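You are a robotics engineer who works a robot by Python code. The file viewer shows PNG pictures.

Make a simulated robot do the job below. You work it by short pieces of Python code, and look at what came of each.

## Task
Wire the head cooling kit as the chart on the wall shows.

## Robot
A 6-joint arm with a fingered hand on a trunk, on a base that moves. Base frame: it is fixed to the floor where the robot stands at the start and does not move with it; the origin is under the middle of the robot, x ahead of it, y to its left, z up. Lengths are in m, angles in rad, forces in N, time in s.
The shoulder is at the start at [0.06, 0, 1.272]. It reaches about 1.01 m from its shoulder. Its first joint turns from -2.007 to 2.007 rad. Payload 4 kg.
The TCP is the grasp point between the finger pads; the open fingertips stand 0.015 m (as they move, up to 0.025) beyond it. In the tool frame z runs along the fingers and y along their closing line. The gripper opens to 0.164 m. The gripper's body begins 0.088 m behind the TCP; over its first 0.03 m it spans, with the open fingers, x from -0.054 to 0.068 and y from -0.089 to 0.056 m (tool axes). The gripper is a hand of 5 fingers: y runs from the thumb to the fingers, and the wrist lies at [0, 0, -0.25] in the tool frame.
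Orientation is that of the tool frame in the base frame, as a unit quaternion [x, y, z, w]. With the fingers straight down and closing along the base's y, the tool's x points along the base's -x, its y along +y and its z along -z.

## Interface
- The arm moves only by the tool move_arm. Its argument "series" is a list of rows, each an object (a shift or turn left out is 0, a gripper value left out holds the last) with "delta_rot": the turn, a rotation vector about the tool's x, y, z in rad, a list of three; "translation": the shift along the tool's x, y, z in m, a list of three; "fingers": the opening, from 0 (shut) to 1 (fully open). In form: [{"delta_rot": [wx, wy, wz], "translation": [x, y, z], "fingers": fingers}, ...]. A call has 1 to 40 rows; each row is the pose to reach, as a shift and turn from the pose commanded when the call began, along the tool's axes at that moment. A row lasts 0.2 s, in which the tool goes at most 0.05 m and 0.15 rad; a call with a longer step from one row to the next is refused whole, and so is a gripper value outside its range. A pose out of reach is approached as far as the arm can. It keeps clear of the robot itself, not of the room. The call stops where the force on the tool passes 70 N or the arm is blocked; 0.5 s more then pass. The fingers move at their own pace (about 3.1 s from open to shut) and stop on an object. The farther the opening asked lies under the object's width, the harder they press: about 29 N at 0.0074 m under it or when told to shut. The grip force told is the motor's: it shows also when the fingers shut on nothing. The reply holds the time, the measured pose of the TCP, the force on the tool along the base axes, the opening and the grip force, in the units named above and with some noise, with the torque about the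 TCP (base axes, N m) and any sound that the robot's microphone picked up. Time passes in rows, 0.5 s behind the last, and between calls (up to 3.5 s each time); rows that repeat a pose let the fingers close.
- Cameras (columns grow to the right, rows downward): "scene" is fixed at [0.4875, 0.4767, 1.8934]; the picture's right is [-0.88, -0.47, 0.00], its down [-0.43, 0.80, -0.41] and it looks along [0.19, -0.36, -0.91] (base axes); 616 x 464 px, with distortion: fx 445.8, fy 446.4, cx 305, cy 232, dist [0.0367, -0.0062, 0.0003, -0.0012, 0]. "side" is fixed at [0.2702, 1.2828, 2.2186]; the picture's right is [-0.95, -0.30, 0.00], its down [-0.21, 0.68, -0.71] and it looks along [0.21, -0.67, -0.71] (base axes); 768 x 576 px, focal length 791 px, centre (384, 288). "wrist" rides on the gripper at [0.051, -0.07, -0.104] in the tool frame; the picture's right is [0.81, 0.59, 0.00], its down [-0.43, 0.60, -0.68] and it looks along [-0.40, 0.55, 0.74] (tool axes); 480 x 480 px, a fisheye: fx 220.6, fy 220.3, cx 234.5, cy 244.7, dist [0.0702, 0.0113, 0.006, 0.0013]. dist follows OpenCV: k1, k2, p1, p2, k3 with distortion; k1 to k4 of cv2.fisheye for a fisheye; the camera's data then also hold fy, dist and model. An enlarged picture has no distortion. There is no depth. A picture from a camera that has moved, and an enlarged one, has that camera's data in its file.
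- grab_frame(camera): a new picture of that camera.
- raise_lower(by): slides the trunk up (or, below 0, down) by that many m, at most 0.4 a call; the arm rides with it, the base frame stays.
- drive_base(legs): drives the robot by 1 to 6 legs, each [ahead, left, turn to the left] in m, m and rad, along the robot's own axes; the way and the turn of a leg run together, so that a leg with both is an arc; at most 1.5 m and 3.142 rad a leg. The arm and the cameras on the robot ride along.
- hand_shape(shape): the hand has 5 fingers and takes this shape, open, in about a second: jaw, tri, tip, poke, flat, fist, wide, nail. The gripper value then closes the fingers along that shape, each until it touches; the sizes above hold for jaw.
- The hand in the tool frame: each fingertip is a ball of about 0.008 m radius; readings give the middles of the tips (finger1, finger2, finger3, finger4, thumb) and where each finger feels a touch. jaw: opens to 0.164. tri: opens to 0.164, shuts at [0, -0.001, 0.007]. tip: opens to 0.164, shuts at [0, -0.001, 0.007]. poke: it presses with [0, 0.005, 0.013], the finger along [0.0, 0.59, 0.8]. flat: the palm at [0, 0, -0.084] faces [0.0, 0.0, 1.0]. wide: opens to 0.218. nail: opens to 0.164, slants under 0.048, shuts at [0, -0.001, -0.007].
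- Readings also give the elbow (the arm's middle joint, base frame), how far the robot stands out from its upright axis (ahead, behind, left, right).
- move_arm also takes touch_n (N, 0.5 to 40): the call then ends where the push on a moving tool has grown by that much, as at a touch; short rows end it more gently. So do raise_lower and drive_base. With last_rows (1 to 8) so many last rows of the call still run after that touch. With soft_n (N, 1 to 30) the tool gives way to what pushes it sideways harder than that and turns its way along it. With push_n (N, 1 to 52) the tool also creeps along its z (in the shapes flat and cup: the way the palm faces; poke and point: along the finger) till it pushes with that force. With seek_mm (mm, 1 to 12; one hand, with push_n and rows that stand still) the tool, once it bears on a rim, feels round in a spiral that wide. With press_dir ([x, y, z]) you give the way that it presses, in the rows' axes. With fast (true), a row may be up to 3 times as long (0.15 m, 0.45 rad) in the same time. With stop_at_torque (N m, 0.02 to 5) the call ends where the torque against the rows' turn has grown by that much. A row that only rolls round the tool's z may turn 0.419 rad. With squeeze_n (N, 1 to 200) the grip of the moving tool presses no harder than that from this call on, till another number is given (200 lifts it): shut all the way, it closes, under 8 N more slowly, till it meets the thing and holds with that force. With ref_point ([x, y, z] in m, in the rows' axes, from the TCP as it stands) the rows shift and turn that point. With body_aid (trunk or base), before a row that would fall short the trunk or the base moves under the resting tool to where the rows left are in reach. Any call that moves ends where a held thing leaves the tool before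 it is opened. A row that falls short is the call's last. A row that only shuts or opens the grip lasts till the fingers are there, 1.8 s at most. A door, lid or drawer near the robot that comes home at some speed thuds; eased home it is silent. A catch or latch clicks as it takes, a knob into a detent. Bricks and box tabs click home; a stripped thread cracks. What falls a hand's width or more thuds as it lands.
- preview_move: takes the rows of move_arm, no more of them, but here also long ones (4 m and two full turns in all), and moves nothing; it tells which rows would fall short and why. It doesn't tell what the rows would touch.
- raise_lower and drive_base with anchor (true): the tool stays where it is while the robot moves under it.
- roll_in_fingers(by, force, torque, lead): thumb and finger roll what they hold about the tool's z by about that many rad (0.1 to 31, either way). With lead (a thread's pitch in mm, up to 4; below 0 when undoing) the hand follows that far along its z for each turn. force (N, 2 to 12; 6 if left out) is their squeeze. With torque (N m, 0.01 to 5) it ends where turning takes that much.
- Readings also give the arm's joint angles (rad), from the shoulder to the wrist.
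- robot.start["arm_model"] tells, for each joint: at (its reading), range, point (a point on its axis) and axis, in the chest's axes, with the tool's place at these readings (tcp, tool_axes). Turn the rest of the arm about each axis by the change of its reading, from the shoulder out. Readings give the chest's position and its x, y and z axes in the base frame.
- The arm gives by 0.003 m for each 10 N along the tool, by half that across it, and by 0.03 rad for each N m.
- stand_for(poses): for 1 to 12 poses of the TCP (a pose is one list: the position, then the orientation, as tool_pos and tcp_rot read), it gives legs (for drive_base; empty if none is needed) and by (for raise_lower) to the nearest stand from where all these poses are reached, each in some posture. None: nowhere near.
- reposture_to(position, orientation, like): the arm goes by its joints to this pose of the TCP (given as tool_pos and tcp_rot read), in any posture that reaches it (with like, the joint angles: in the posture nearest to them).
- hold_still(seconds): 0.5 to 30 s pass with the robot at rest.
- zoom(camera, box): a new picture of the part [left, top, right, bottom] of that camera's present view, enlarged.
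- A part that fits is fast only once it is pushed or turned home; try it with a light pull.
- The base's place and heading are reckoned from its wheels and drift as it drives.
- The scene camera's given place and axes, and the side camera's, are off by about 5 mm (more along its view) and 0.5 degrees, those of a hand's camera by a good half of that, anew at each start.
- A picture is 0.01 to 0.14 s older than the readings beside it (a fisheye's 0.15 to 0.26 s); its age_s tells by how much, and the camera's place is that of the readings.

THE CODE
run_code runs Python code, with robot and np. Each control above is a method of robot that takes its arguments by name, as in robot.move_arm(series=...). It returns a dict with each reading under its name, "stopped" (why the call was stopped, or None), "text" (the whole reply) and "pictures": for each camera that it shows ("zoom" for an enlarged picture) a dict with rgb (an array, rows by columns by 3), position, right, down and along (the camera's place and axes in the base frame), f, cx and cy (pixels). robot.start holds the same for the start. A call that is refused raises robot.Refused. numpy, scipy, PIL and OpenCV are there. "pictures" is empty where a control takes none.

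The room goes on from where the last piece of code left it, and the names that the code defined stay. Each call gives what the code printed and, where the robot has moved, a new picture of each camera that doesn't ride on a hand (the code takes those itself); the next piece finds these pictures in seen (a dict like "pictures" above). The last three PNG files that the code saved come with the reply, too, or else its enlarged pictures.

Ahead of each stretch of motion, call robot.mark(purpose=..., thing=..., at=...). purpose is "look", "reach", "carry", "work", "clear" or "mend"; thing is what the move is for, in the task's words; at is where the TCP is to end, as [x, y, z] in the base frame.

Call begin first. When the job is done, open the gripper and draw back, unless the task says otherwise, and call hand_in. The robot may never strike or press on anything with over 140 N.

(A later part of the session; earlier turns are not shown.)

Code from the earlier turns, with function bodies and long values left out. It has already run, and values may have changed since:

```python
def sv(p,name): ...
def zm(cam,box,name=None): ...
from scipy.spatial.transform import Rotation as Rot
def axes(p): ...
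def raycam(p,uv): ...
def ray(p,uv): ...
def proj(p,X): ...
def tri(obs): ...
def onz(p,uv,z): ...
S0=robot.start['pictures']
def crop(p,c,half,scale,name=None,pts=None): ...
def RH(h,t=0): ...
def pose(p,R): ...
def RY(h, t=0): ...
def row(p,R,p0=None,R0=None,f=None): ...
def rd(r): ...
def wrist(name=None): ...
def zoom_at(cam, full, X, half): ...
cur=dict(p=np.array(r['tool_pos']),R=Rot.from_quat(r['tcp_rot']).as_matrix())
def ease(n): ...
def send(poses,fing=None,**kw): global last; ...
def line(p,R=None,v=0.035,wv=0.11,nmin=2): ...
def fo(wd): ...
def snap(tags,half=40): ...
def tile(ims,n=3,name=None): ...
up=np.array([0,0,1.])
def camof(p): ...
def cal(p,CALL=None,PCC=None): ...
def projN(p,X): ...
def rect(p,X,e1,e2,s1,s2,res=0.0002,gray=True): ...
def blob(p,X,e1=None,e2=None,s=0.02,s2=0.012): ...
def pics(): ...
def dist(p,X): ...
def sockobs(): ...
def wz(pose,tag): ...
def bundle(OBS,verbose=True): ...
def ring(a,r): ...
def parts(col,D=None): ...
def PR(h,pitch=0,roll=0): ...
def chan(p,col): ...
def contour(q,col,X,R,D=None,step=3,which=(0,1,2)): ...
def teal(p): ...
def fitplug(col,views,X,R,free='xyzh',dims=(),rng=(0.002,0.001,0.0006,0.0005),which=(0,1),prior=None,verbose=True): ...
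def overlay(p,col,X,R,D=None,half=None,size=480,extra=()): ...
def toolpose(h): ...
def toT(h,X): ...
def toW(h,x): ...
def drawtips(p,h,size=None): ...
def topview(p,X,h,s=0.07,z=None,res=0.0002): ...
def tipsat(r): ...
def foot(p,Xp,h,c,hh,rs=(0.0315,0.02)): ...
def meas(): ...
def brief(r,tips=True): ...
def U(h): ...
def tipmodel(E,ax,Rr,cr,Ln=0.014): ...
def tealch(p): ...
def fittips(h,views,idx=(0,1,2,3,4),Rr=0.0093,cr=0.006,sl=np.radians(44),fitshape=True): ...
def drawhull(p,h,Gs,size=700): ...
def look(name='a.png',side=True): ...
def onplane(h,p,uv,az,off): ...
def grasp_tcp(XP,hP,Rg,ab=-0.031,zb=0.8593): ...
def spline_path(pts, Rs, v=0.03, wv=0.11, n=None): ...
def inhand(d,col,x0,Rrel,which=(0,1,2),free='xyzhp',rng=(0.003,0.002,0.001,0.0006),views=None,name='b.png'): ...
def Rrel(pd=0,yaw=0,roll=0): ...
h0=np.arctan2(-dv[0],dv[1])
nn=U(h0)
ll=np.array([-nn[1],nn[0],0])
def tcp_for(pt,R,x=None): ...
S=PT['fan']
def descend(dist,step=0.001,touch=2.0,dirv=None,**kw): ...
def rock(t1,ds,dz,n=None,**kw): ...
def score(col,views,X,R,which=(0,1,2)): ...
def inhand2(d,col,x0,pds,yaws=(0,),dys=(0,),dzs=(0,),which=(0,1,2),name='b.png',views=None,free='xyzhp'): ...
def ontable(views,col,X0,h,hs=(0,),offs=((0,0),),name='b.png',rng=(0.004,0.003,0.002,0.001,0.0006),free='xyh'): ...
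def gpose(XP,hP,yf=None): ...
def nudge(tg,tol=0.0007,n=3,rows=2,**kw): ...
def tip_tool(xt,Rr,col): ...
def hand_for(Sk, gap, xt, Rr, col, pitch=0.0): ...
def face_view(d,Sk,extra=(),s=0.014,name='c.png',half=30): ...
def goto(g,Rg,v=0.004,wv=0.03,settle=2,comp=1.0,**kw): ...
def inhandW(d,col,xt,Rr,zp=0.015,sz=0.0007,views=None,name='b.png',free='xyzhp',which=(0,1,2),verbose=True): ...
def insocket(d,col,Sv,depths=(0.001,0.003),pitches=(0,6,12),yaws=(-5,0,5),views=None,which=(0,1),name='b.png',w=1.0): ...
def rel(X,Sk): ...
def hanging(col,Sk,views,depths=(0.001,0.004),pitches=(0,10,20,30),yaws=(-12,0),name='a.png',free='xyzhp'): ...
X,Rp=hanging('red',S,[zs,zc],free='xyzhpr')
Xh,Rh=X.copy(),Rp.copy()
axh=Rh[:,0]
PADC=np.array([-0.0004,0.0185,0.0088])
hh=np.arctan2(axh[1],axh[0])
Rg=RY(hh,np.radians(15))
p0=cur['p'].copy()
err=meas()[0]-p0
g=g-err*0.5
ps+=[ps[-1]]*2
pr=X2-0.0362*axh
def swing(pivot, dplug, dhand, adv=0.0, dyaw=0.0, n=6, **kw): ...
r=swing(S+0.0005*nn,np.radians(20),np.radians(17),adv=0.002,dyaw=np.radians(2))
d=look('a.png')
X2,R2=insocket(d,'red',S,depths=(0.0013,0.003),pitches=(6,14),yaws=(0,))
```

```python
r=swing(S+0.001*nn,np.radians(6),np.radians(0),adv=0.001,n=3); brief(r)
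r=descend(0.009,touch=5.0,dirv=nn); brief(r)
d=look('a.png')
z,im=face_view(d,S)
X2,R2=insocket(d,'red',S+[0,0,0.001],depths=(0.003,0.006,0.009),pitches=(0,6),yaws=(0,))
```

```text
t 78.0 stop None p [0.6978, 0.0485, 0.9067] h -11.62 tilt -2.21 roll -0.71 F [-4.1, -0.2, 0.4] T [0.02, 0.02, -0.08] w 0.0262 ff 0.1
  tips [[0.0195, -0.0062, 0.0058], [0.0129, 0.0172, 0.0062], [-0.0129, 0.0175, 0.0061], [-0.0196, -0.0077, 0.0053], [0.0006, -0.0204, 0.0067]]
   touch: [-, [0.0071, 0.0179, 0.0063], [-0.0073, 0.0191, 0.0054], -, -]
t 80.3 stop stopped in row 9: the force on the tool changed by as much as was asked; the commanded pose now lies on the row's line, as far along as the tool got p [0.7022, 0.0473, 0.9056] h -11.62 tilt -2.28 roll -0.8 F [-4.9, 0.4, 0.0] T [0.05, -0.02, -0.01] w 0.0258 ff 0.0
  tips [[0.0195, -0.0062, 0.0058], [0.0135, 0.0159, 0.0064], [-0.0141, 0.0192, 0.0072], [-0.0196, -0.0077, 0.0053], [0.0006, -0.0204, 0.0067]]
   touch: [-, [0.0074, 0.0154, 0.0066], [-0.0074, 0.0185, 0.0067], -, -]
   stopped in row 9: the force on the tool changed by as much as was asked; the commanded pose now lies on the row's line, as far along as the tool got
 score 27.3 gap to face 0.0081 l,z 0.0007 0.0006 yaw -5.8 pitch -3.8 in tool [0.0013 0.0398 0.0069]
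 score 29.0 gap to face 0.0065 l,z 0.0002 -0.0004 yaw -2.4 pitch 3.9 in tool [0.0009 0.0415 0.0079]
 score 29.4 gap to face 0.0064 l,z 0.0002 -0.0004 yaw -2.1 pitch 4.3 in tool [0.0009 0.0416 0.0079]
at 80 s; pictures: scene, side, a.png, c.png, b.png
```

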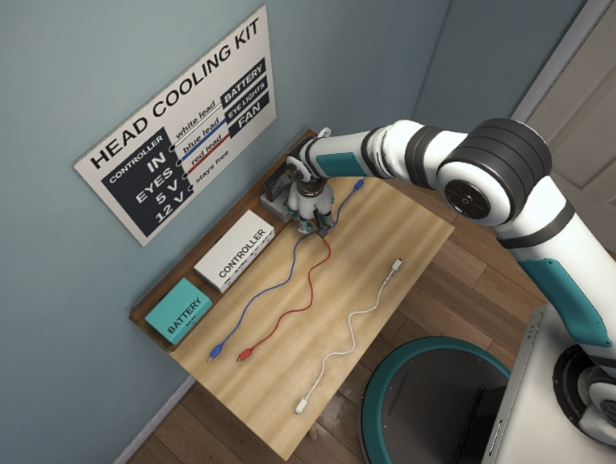

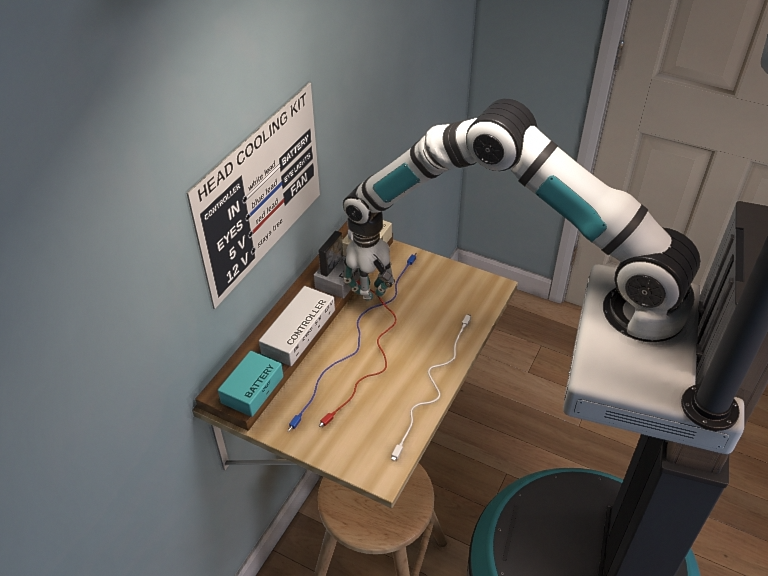

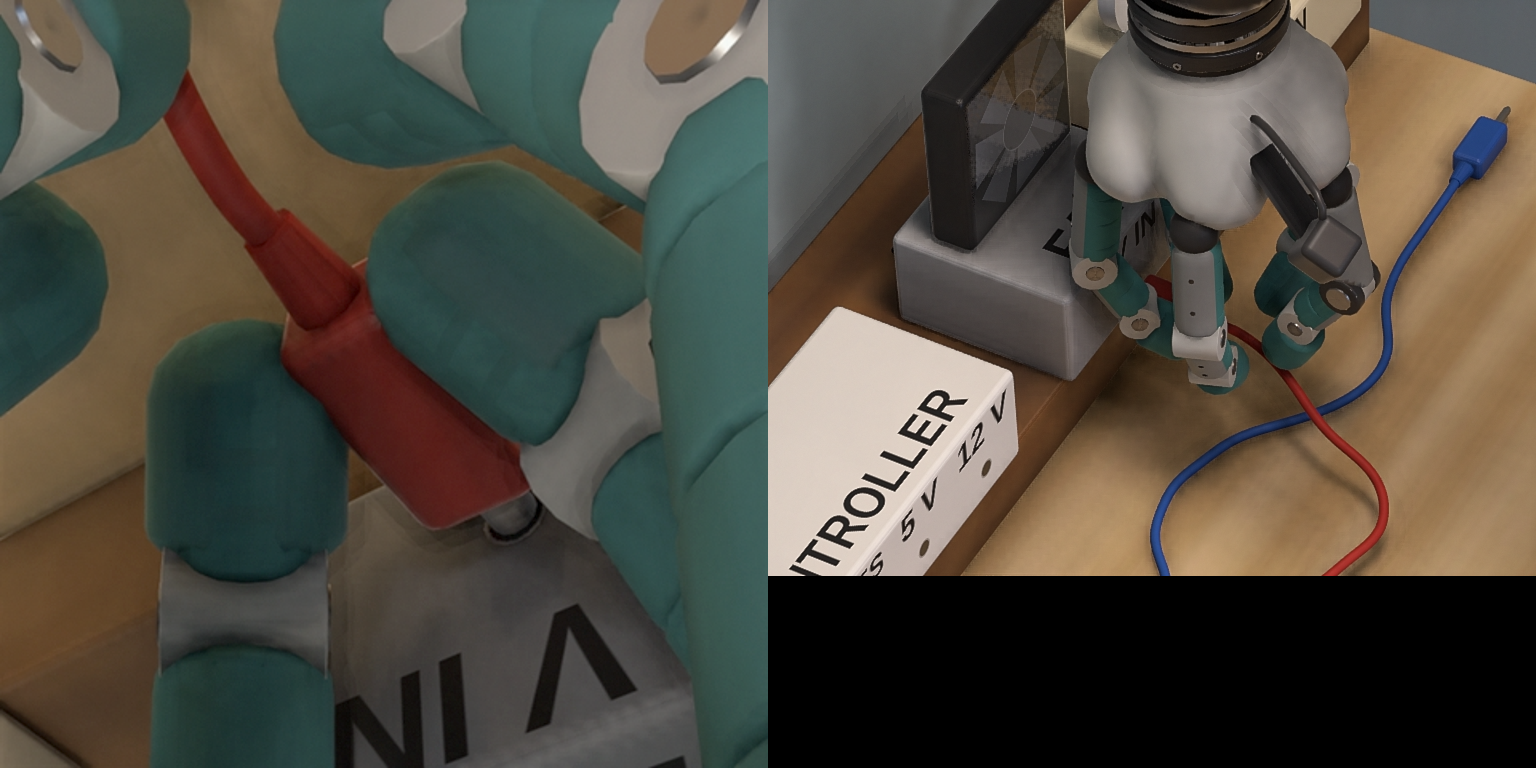

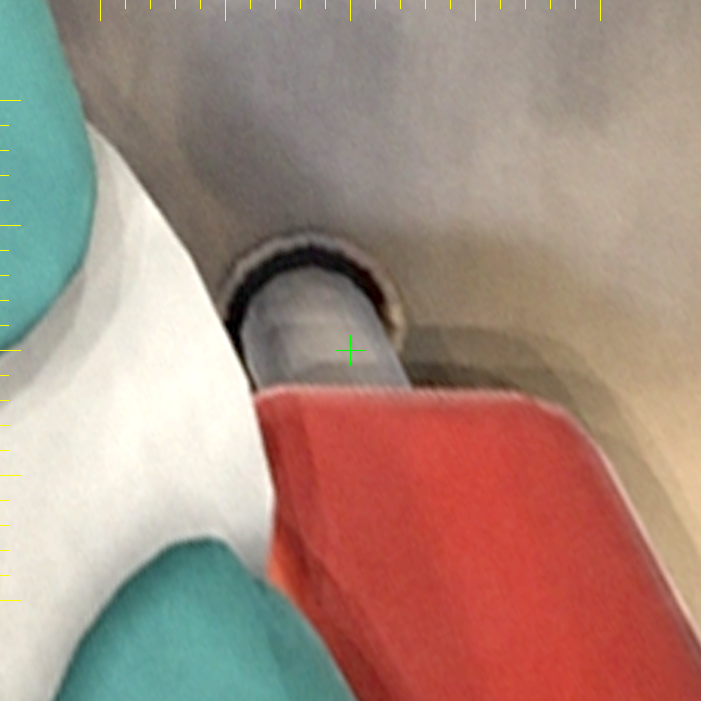

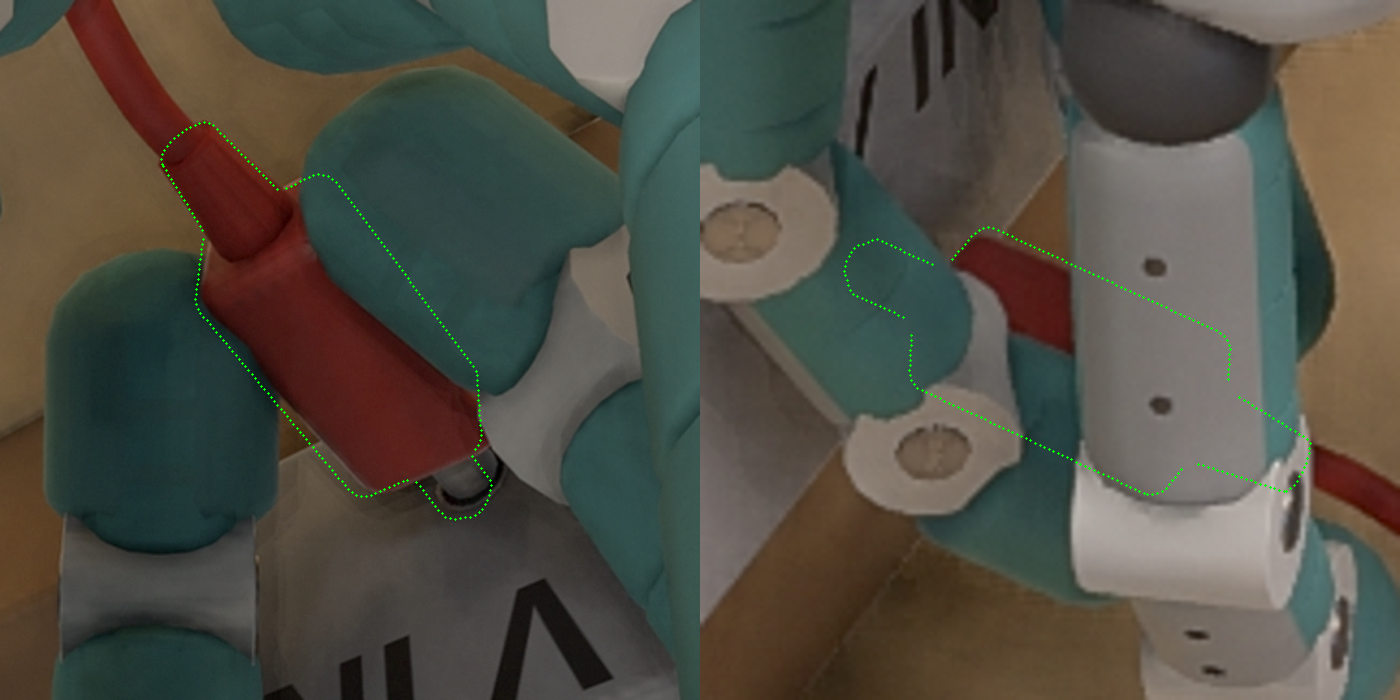

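```python
PADN=np.array([-0.0003,0.0125,0.011])   # pad middle at opening 0.014
Rg=RY(h0,np.radians(10)); B=S+(-0.006-0.0272-0.011)*nn+[0,0,0.001]+0.0008*ll
g=tcp_for(B,Rg,PADN); err=meas()[0]-cur['p']; print(g,err)
robot.mark(purpose='work',thing='plug of the red lead into the fan',at=list(g))
r=send([(cur['p'],cur['R'])],fing=fo(0.044)); brief(r)
ps=line(g-err*0.5,Rg,v=0.005,wv=0.06); ps+=[ps[-1]]*2
r=send(ps); brief(r,0)
d=look('a.png')
X2,R2,_=fitplug('red',[d['zt'],d['zs']],S-0.006*nn,PR(h0,np.radians(3)),free='xyzhp',rng=(0.003,0.002,0.001,0.0006)); print(rel(X2,S),toT(d,X2-0.038*R2[:,0]))
z,im=face_view(d,S)
```

```text
[0.6917 0.0499 0.9051] [-0.0024 -0.0016 -0.0003]
t 82.2 stop None p [0.6963, 0.0478, 0.9049] h -11.3 tilt -2.21 roll -0.71 F [-13.6, -0.5, 2.5] T [0.06, -0.38, 0.22] w 0.0447 ff 0.1
  tips [[0.0287, -0.0092, 0.0059], [0.0125, 0.0237, 0.0043], [-0.0157, 0.0244, 0.0055], [-0.0293, -0.0088, 0.0063], [-0.0005, -0.0301, 0.008]]
   mean force: [-8.28, 1.04, 0.45]
   touch: [-, [0.0297, 0.0525, -0.0265], [-0.0309, 0.0556, -0.0253], -, -]
t 83.8 stop None p [0.692, 0.048, 0.9064] h -10.34 tilt 10.11 roll -0.06 F [-0.2, -0.2, 0.5] T [0.01, -0.03, 0.0] w 0.0437 ff 0.1
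   mean force: [0.02, 0.52, 0.03]
red X [0.7444 0.0375 0.8935] h,pitch,roll [-5.06  4.18 -0.28] n [117, 41] med 0.28 {}
[-0.0043 -0.0017 -0.0019] [-0.0044  0.0127  0.0182]
at 84 s; pictures: scene, side, a.png, c.png
```

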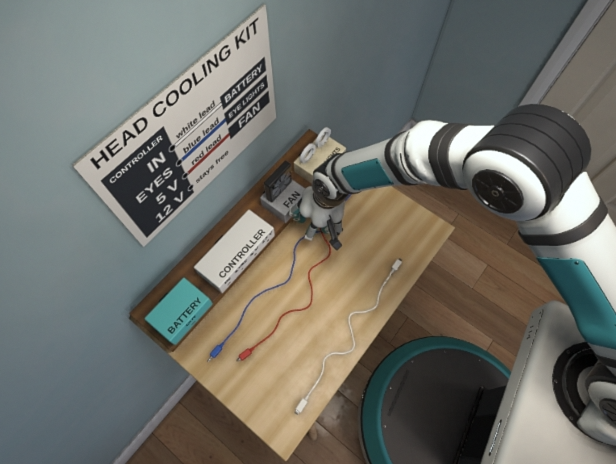

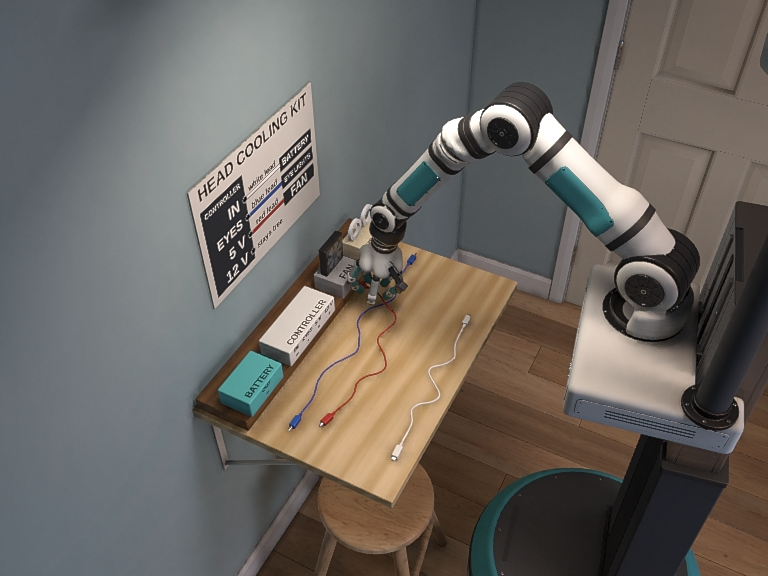

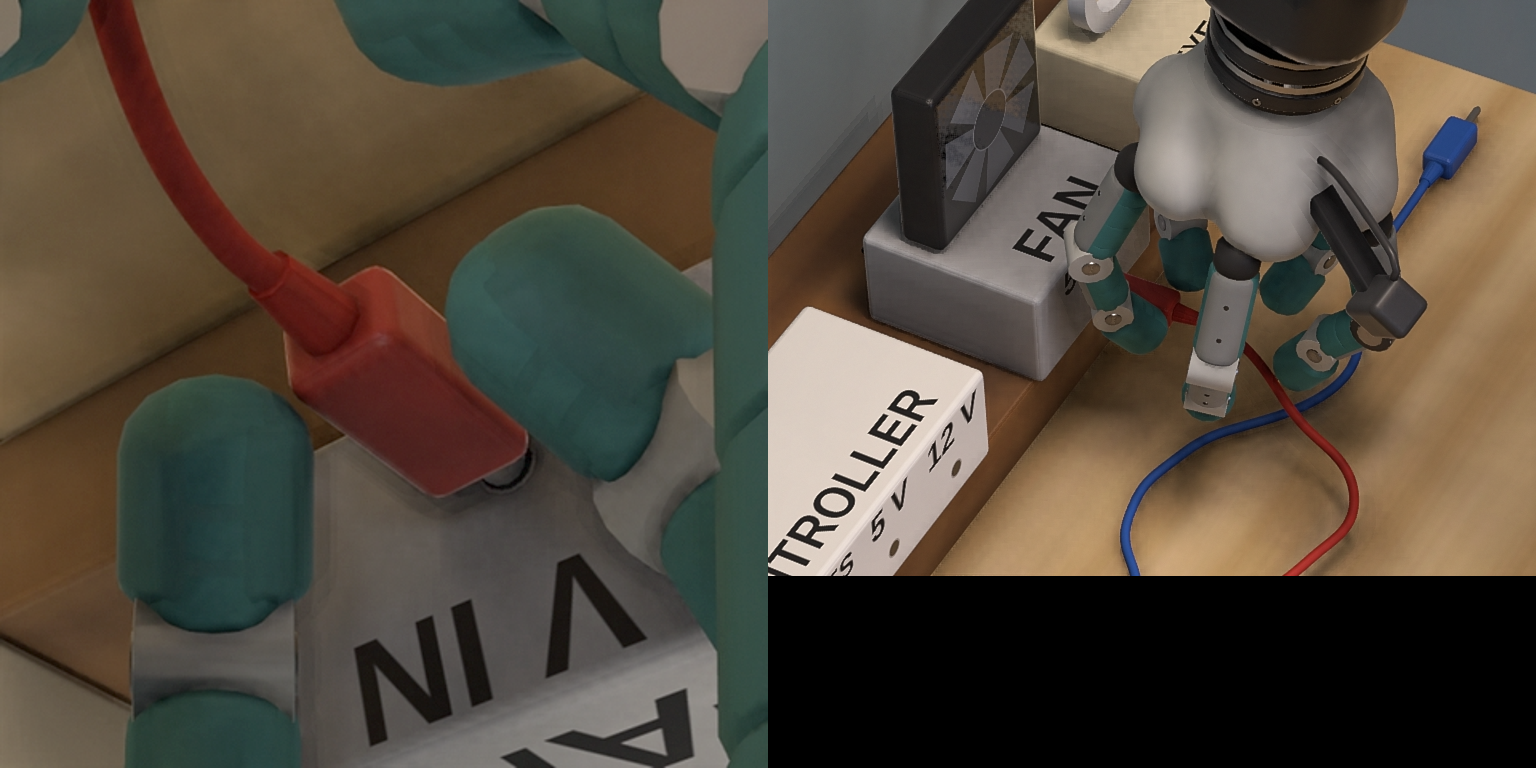

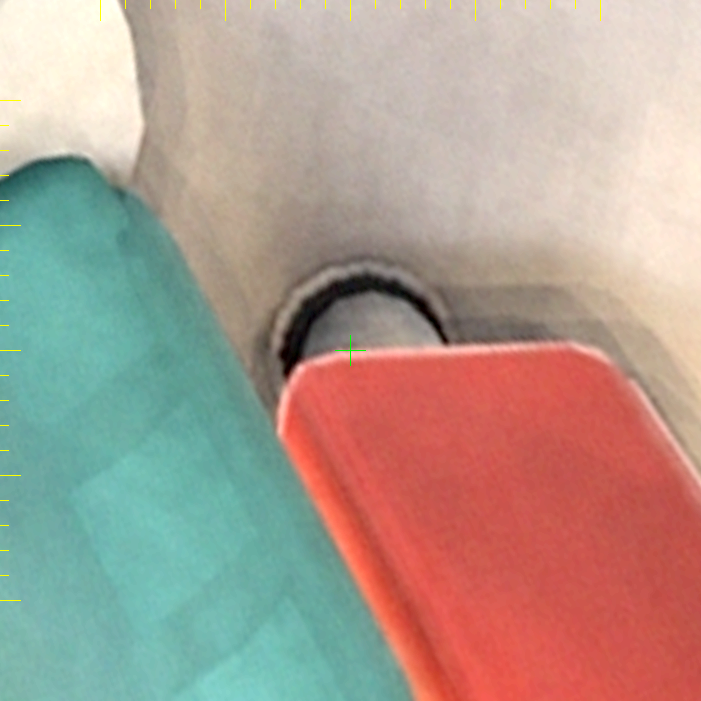

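```python
p1=cur['p']+[0,0,-0.003]-0.0015*nn
r=send([(p1,cur['R'])]*4,fing=[fo(0.044),fo(0.014),fo(0.014),fo(0.014)]); brief(r)
d=look('a.png')
r=descend(0.016,touch=10.0,dirv=nn); brief(r)
d=look('b.png')
z,im=face_view(d,S)
```

```text
t 85.3 stop None p [0.6892, 0.0495, 0.9022] h -10.34 tilt 10.11 roll -0.06 F [-0.1, -0.8, 0.8] T [-0.03, 0.0, -0.01] w 0.0127 ff 0.1
  tips [[0.0145, -0.0051, 0.0074], [0.0093, 0.0126, 0.0068], [-0.0086, 0.0122, 0.007], [-0.0141, -0.0039, 0.0067], [0.0, -0.0147, 0.0076]]
   mean force: [-0.14, 0.44, 0.15]
t 88.7 stop stopped in row 14: the force on the tool changed by as much as was asked; the commanded pose now lies on the row's line, as far along as the tool got p [0.6946, 0.0484, 0.9016] h -10.08 tilt 9.3 roll -0.16 F [-8.2, 1.5, 0.8] T [0.02, 0.0, 0.0] w 0.0124 ff 0.0
  tips [[0.0152, -0.005, 0.0073], [0.0093, 0.012, 0.0056], [-0.0086, 0.0122, 0.007], [-0.0141, -0.0039, 0.0067], [0.0, -0.0138, 0.0074]]
   touch: [-, [0.0065, 0.0203, 0.0076], [-0.0079, 0.0195, 0.0065], -, -]
   stopped in row 14: the force on the tool changed by as much as was asked; the commanded pose now lies on the row's line, as far along as the tool got
at 89 s; pictures: scene, side, a.png, b.png, c.png
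```

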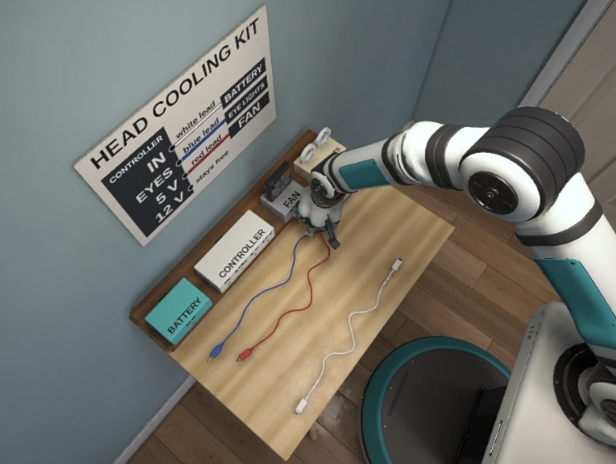

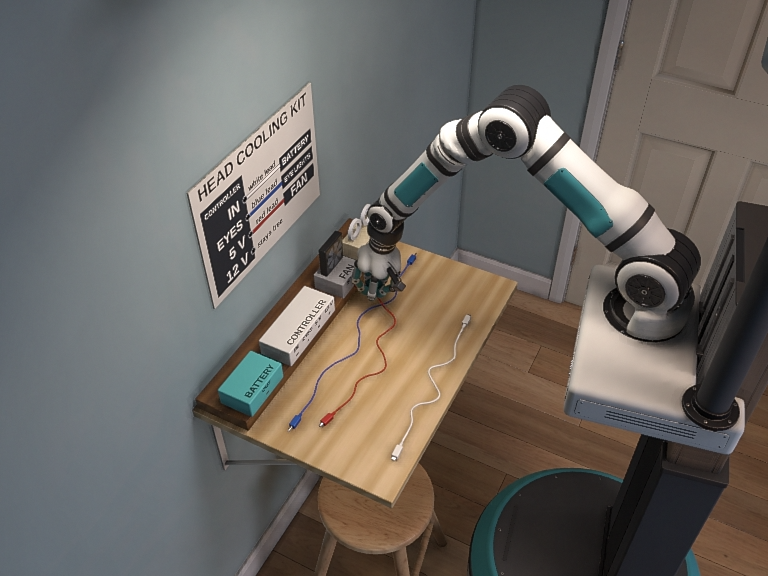

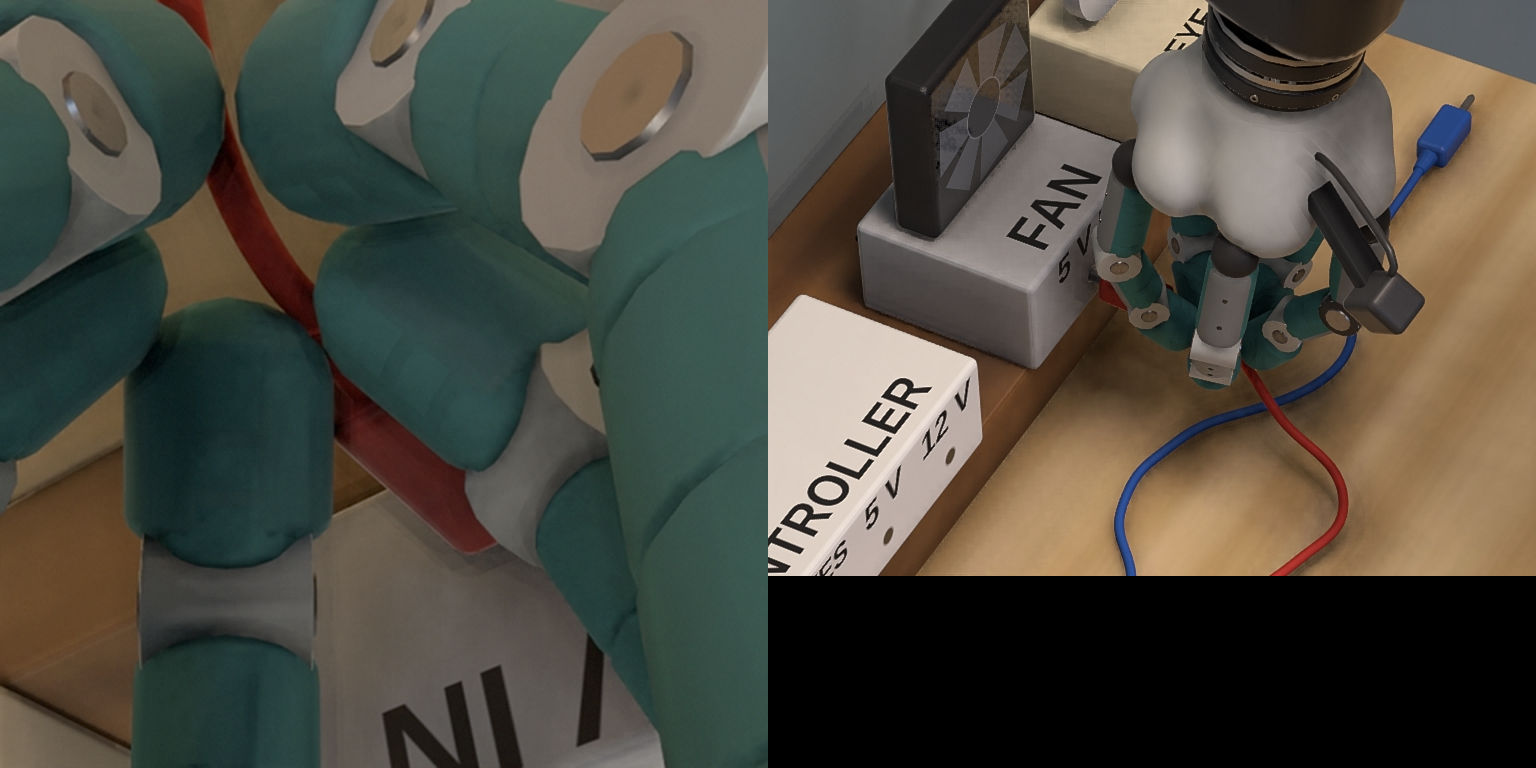

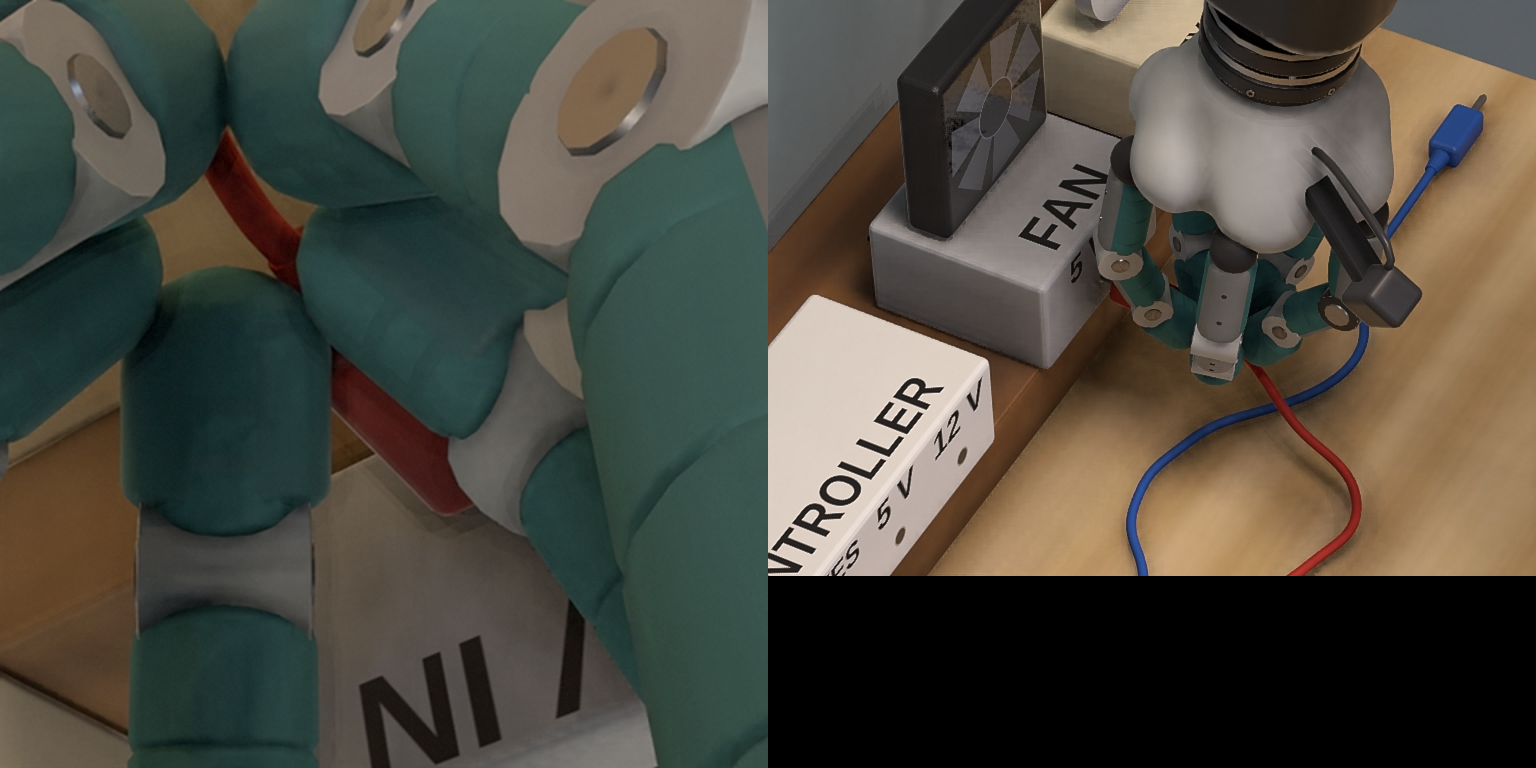

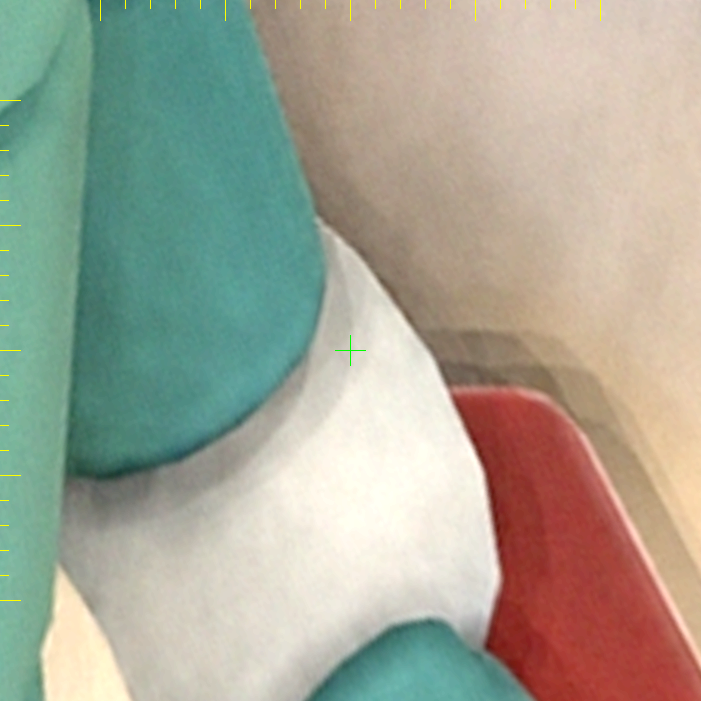

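```python
r=descend(0.016,touch=13.0,dirv=nn); brief(r)
d=look('b.png')
z,im=face_view(d,S)
```

```text
t 91.9 stop stopped in row 14: the force on the tool changed by as much as was asked; the commanded pose now lies on the row's line, as far along as the tool got p [0.6953, 0.0492, 0.9019] h -10.27 tilt 9.11 roll 0.17 F [-15.3, 2.6, 3.7] T [0.06, 0.11, 0.01] w 0.0128 ff 0.1
  tips [[0.0152, -0.005, 0.0073], [0.0086, 0.0131, 0.0074], [-0.0088, 0.0147, 0.0072], [-0.0141, -0.0039, 0.0067], [0.0007, -0.0152, 0.0076]]
   touch: [-, [0.0066, 0.0196, 0.0128], [-0.0072, 0.019, 0.0124], -, -]
   stopped in row 14: the force on the tool changed by as much as was asked; the commanded pose now lies on the row's line, as far along as the tool got
at 92 s; pictures: scene, side, b.png, c.png
```

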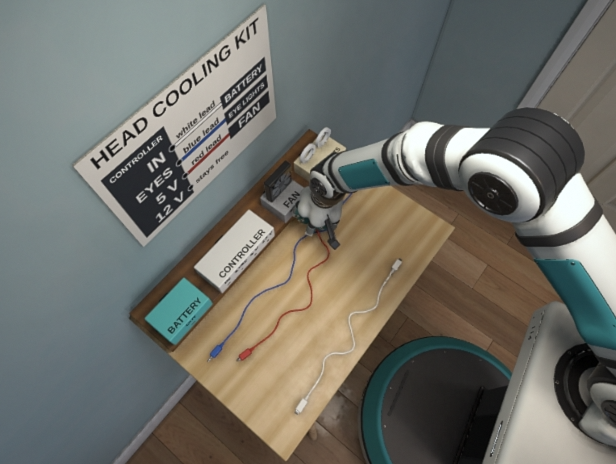

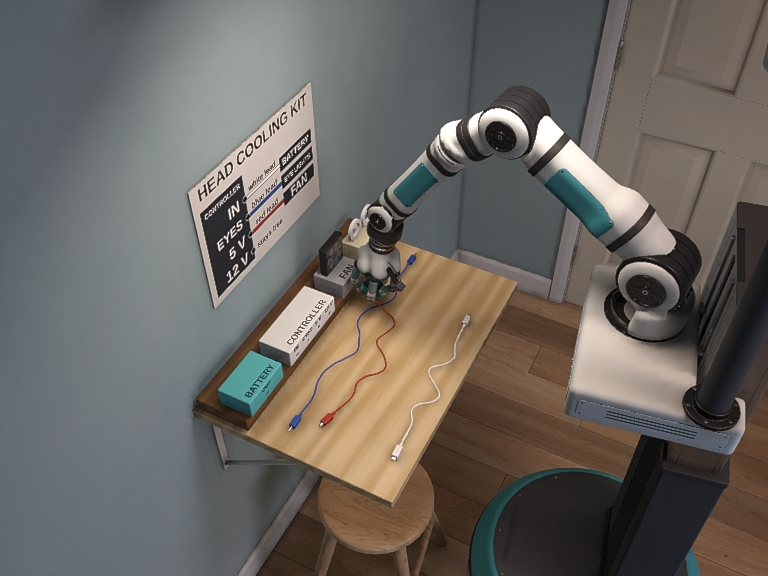

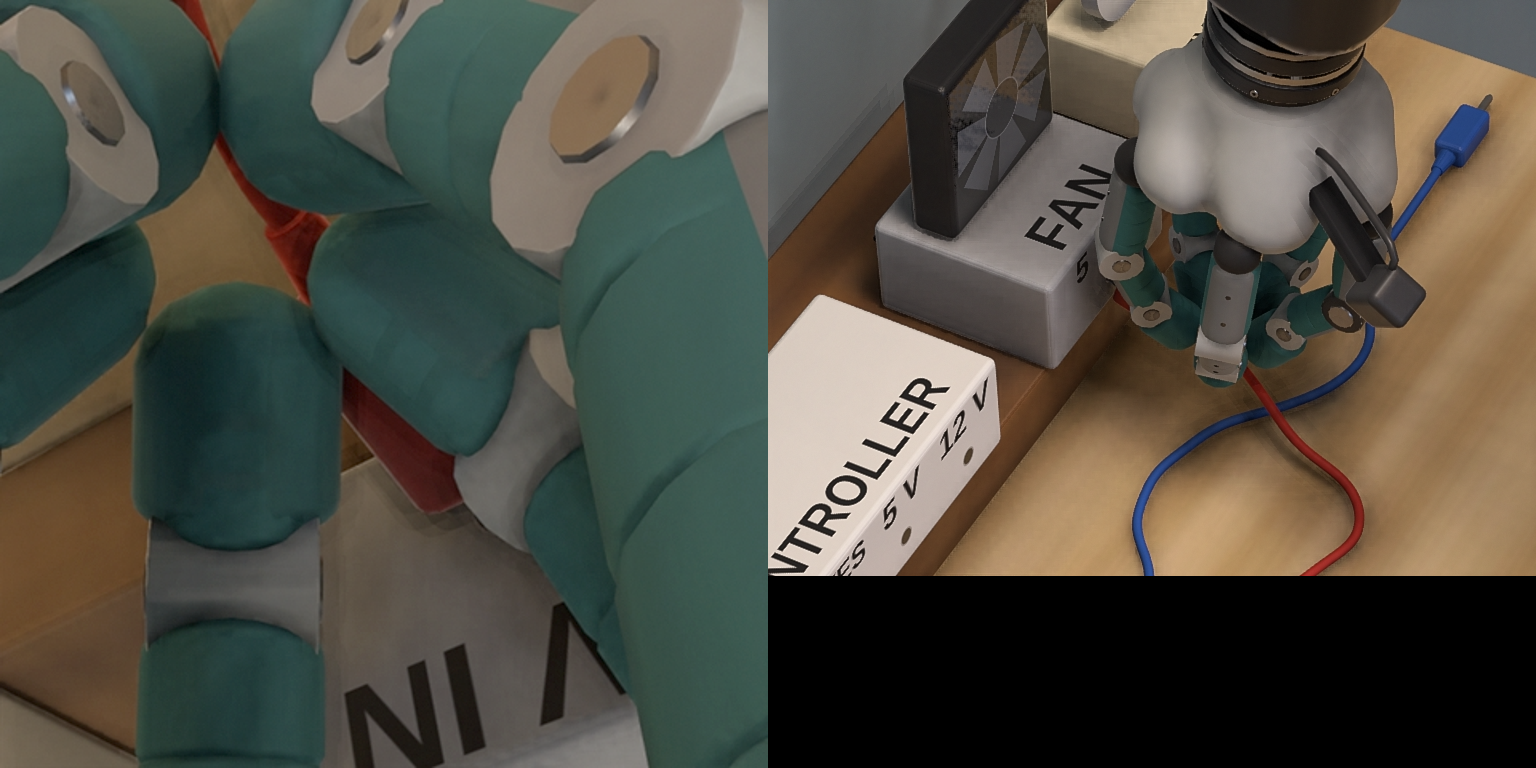

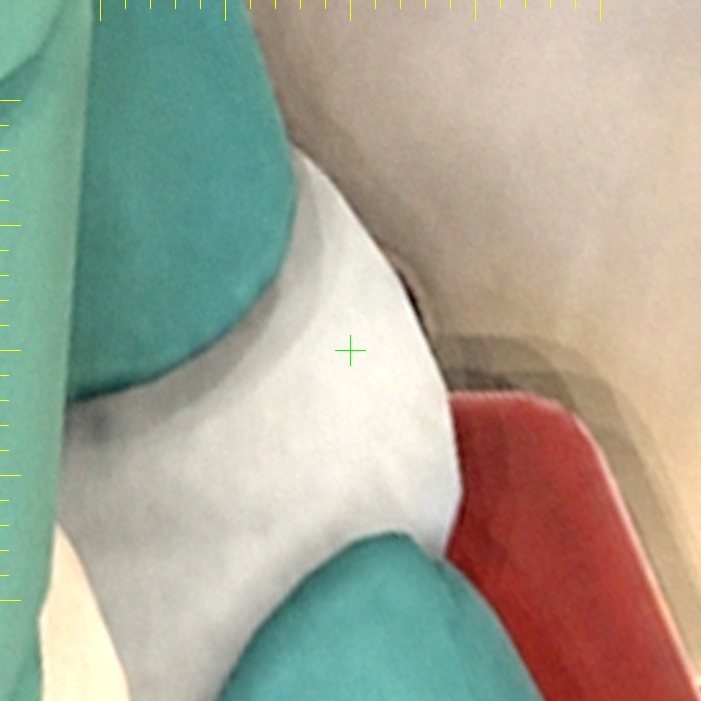

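```python
robot.mark(purpose='mend',thing='plug of the red lead into the fan',at=list(meas()[0]-0.008*nn))
print(cur['p'],meas()[0])
p1=cur['p']-0.019*nn
ps=line(p1,v=0.007); ps+=[ps[-1]]*3
r=send(ps,fing=[fo(0.014)]*(len(ps)-3)+[fo(0.036)]*3); brief(r)
d=look('a.png')
z,im=face_view(d,S)
zc=zoom_at('scene',S0['scene'],S-0.02*nn,52)
X2,R2=hanging('red',S,[d['zt'],d['zs']],depths=(0.003,),pitches=(4,12,20),yaws=(-5,5),name='b.png')
```

```text
[0.6973 0.0498 0.9022] [0.6953 0.0492 0.9019]
t 93.9 stop None p [0.6822, 0.051, 0.8996] h -10.18 tilt 10.02 roll -0.0 F [-0.1, 0.3, -0.2] T [-0.04, -0.01, -0.05] w 0.0348 ff 0.1
  tips [[0.0255, -0.0082, 0.0072], [0.0149, 0.0208, 0.0078], [-0.0147, 0.021, 0.0066], [-0.0252, -0.0083, 0.0057], [0.0, -0.0248, 0.0063]]
   mean force: [0.39, 0.25, 0.06]
score [np.float64(50.4), np.float64(50.4), np.float64(50.3)] yaw,pitch,roll [ 0.9 11.   0.1] face [-0.0053 -0.0009 -0.0024] tip [ 0.004  -0.0008 -0.0006] rear [-0.032  -0.0014 -0.0076]
at 94 s; pictures: scene, side, a.png, c.png, b.png
```

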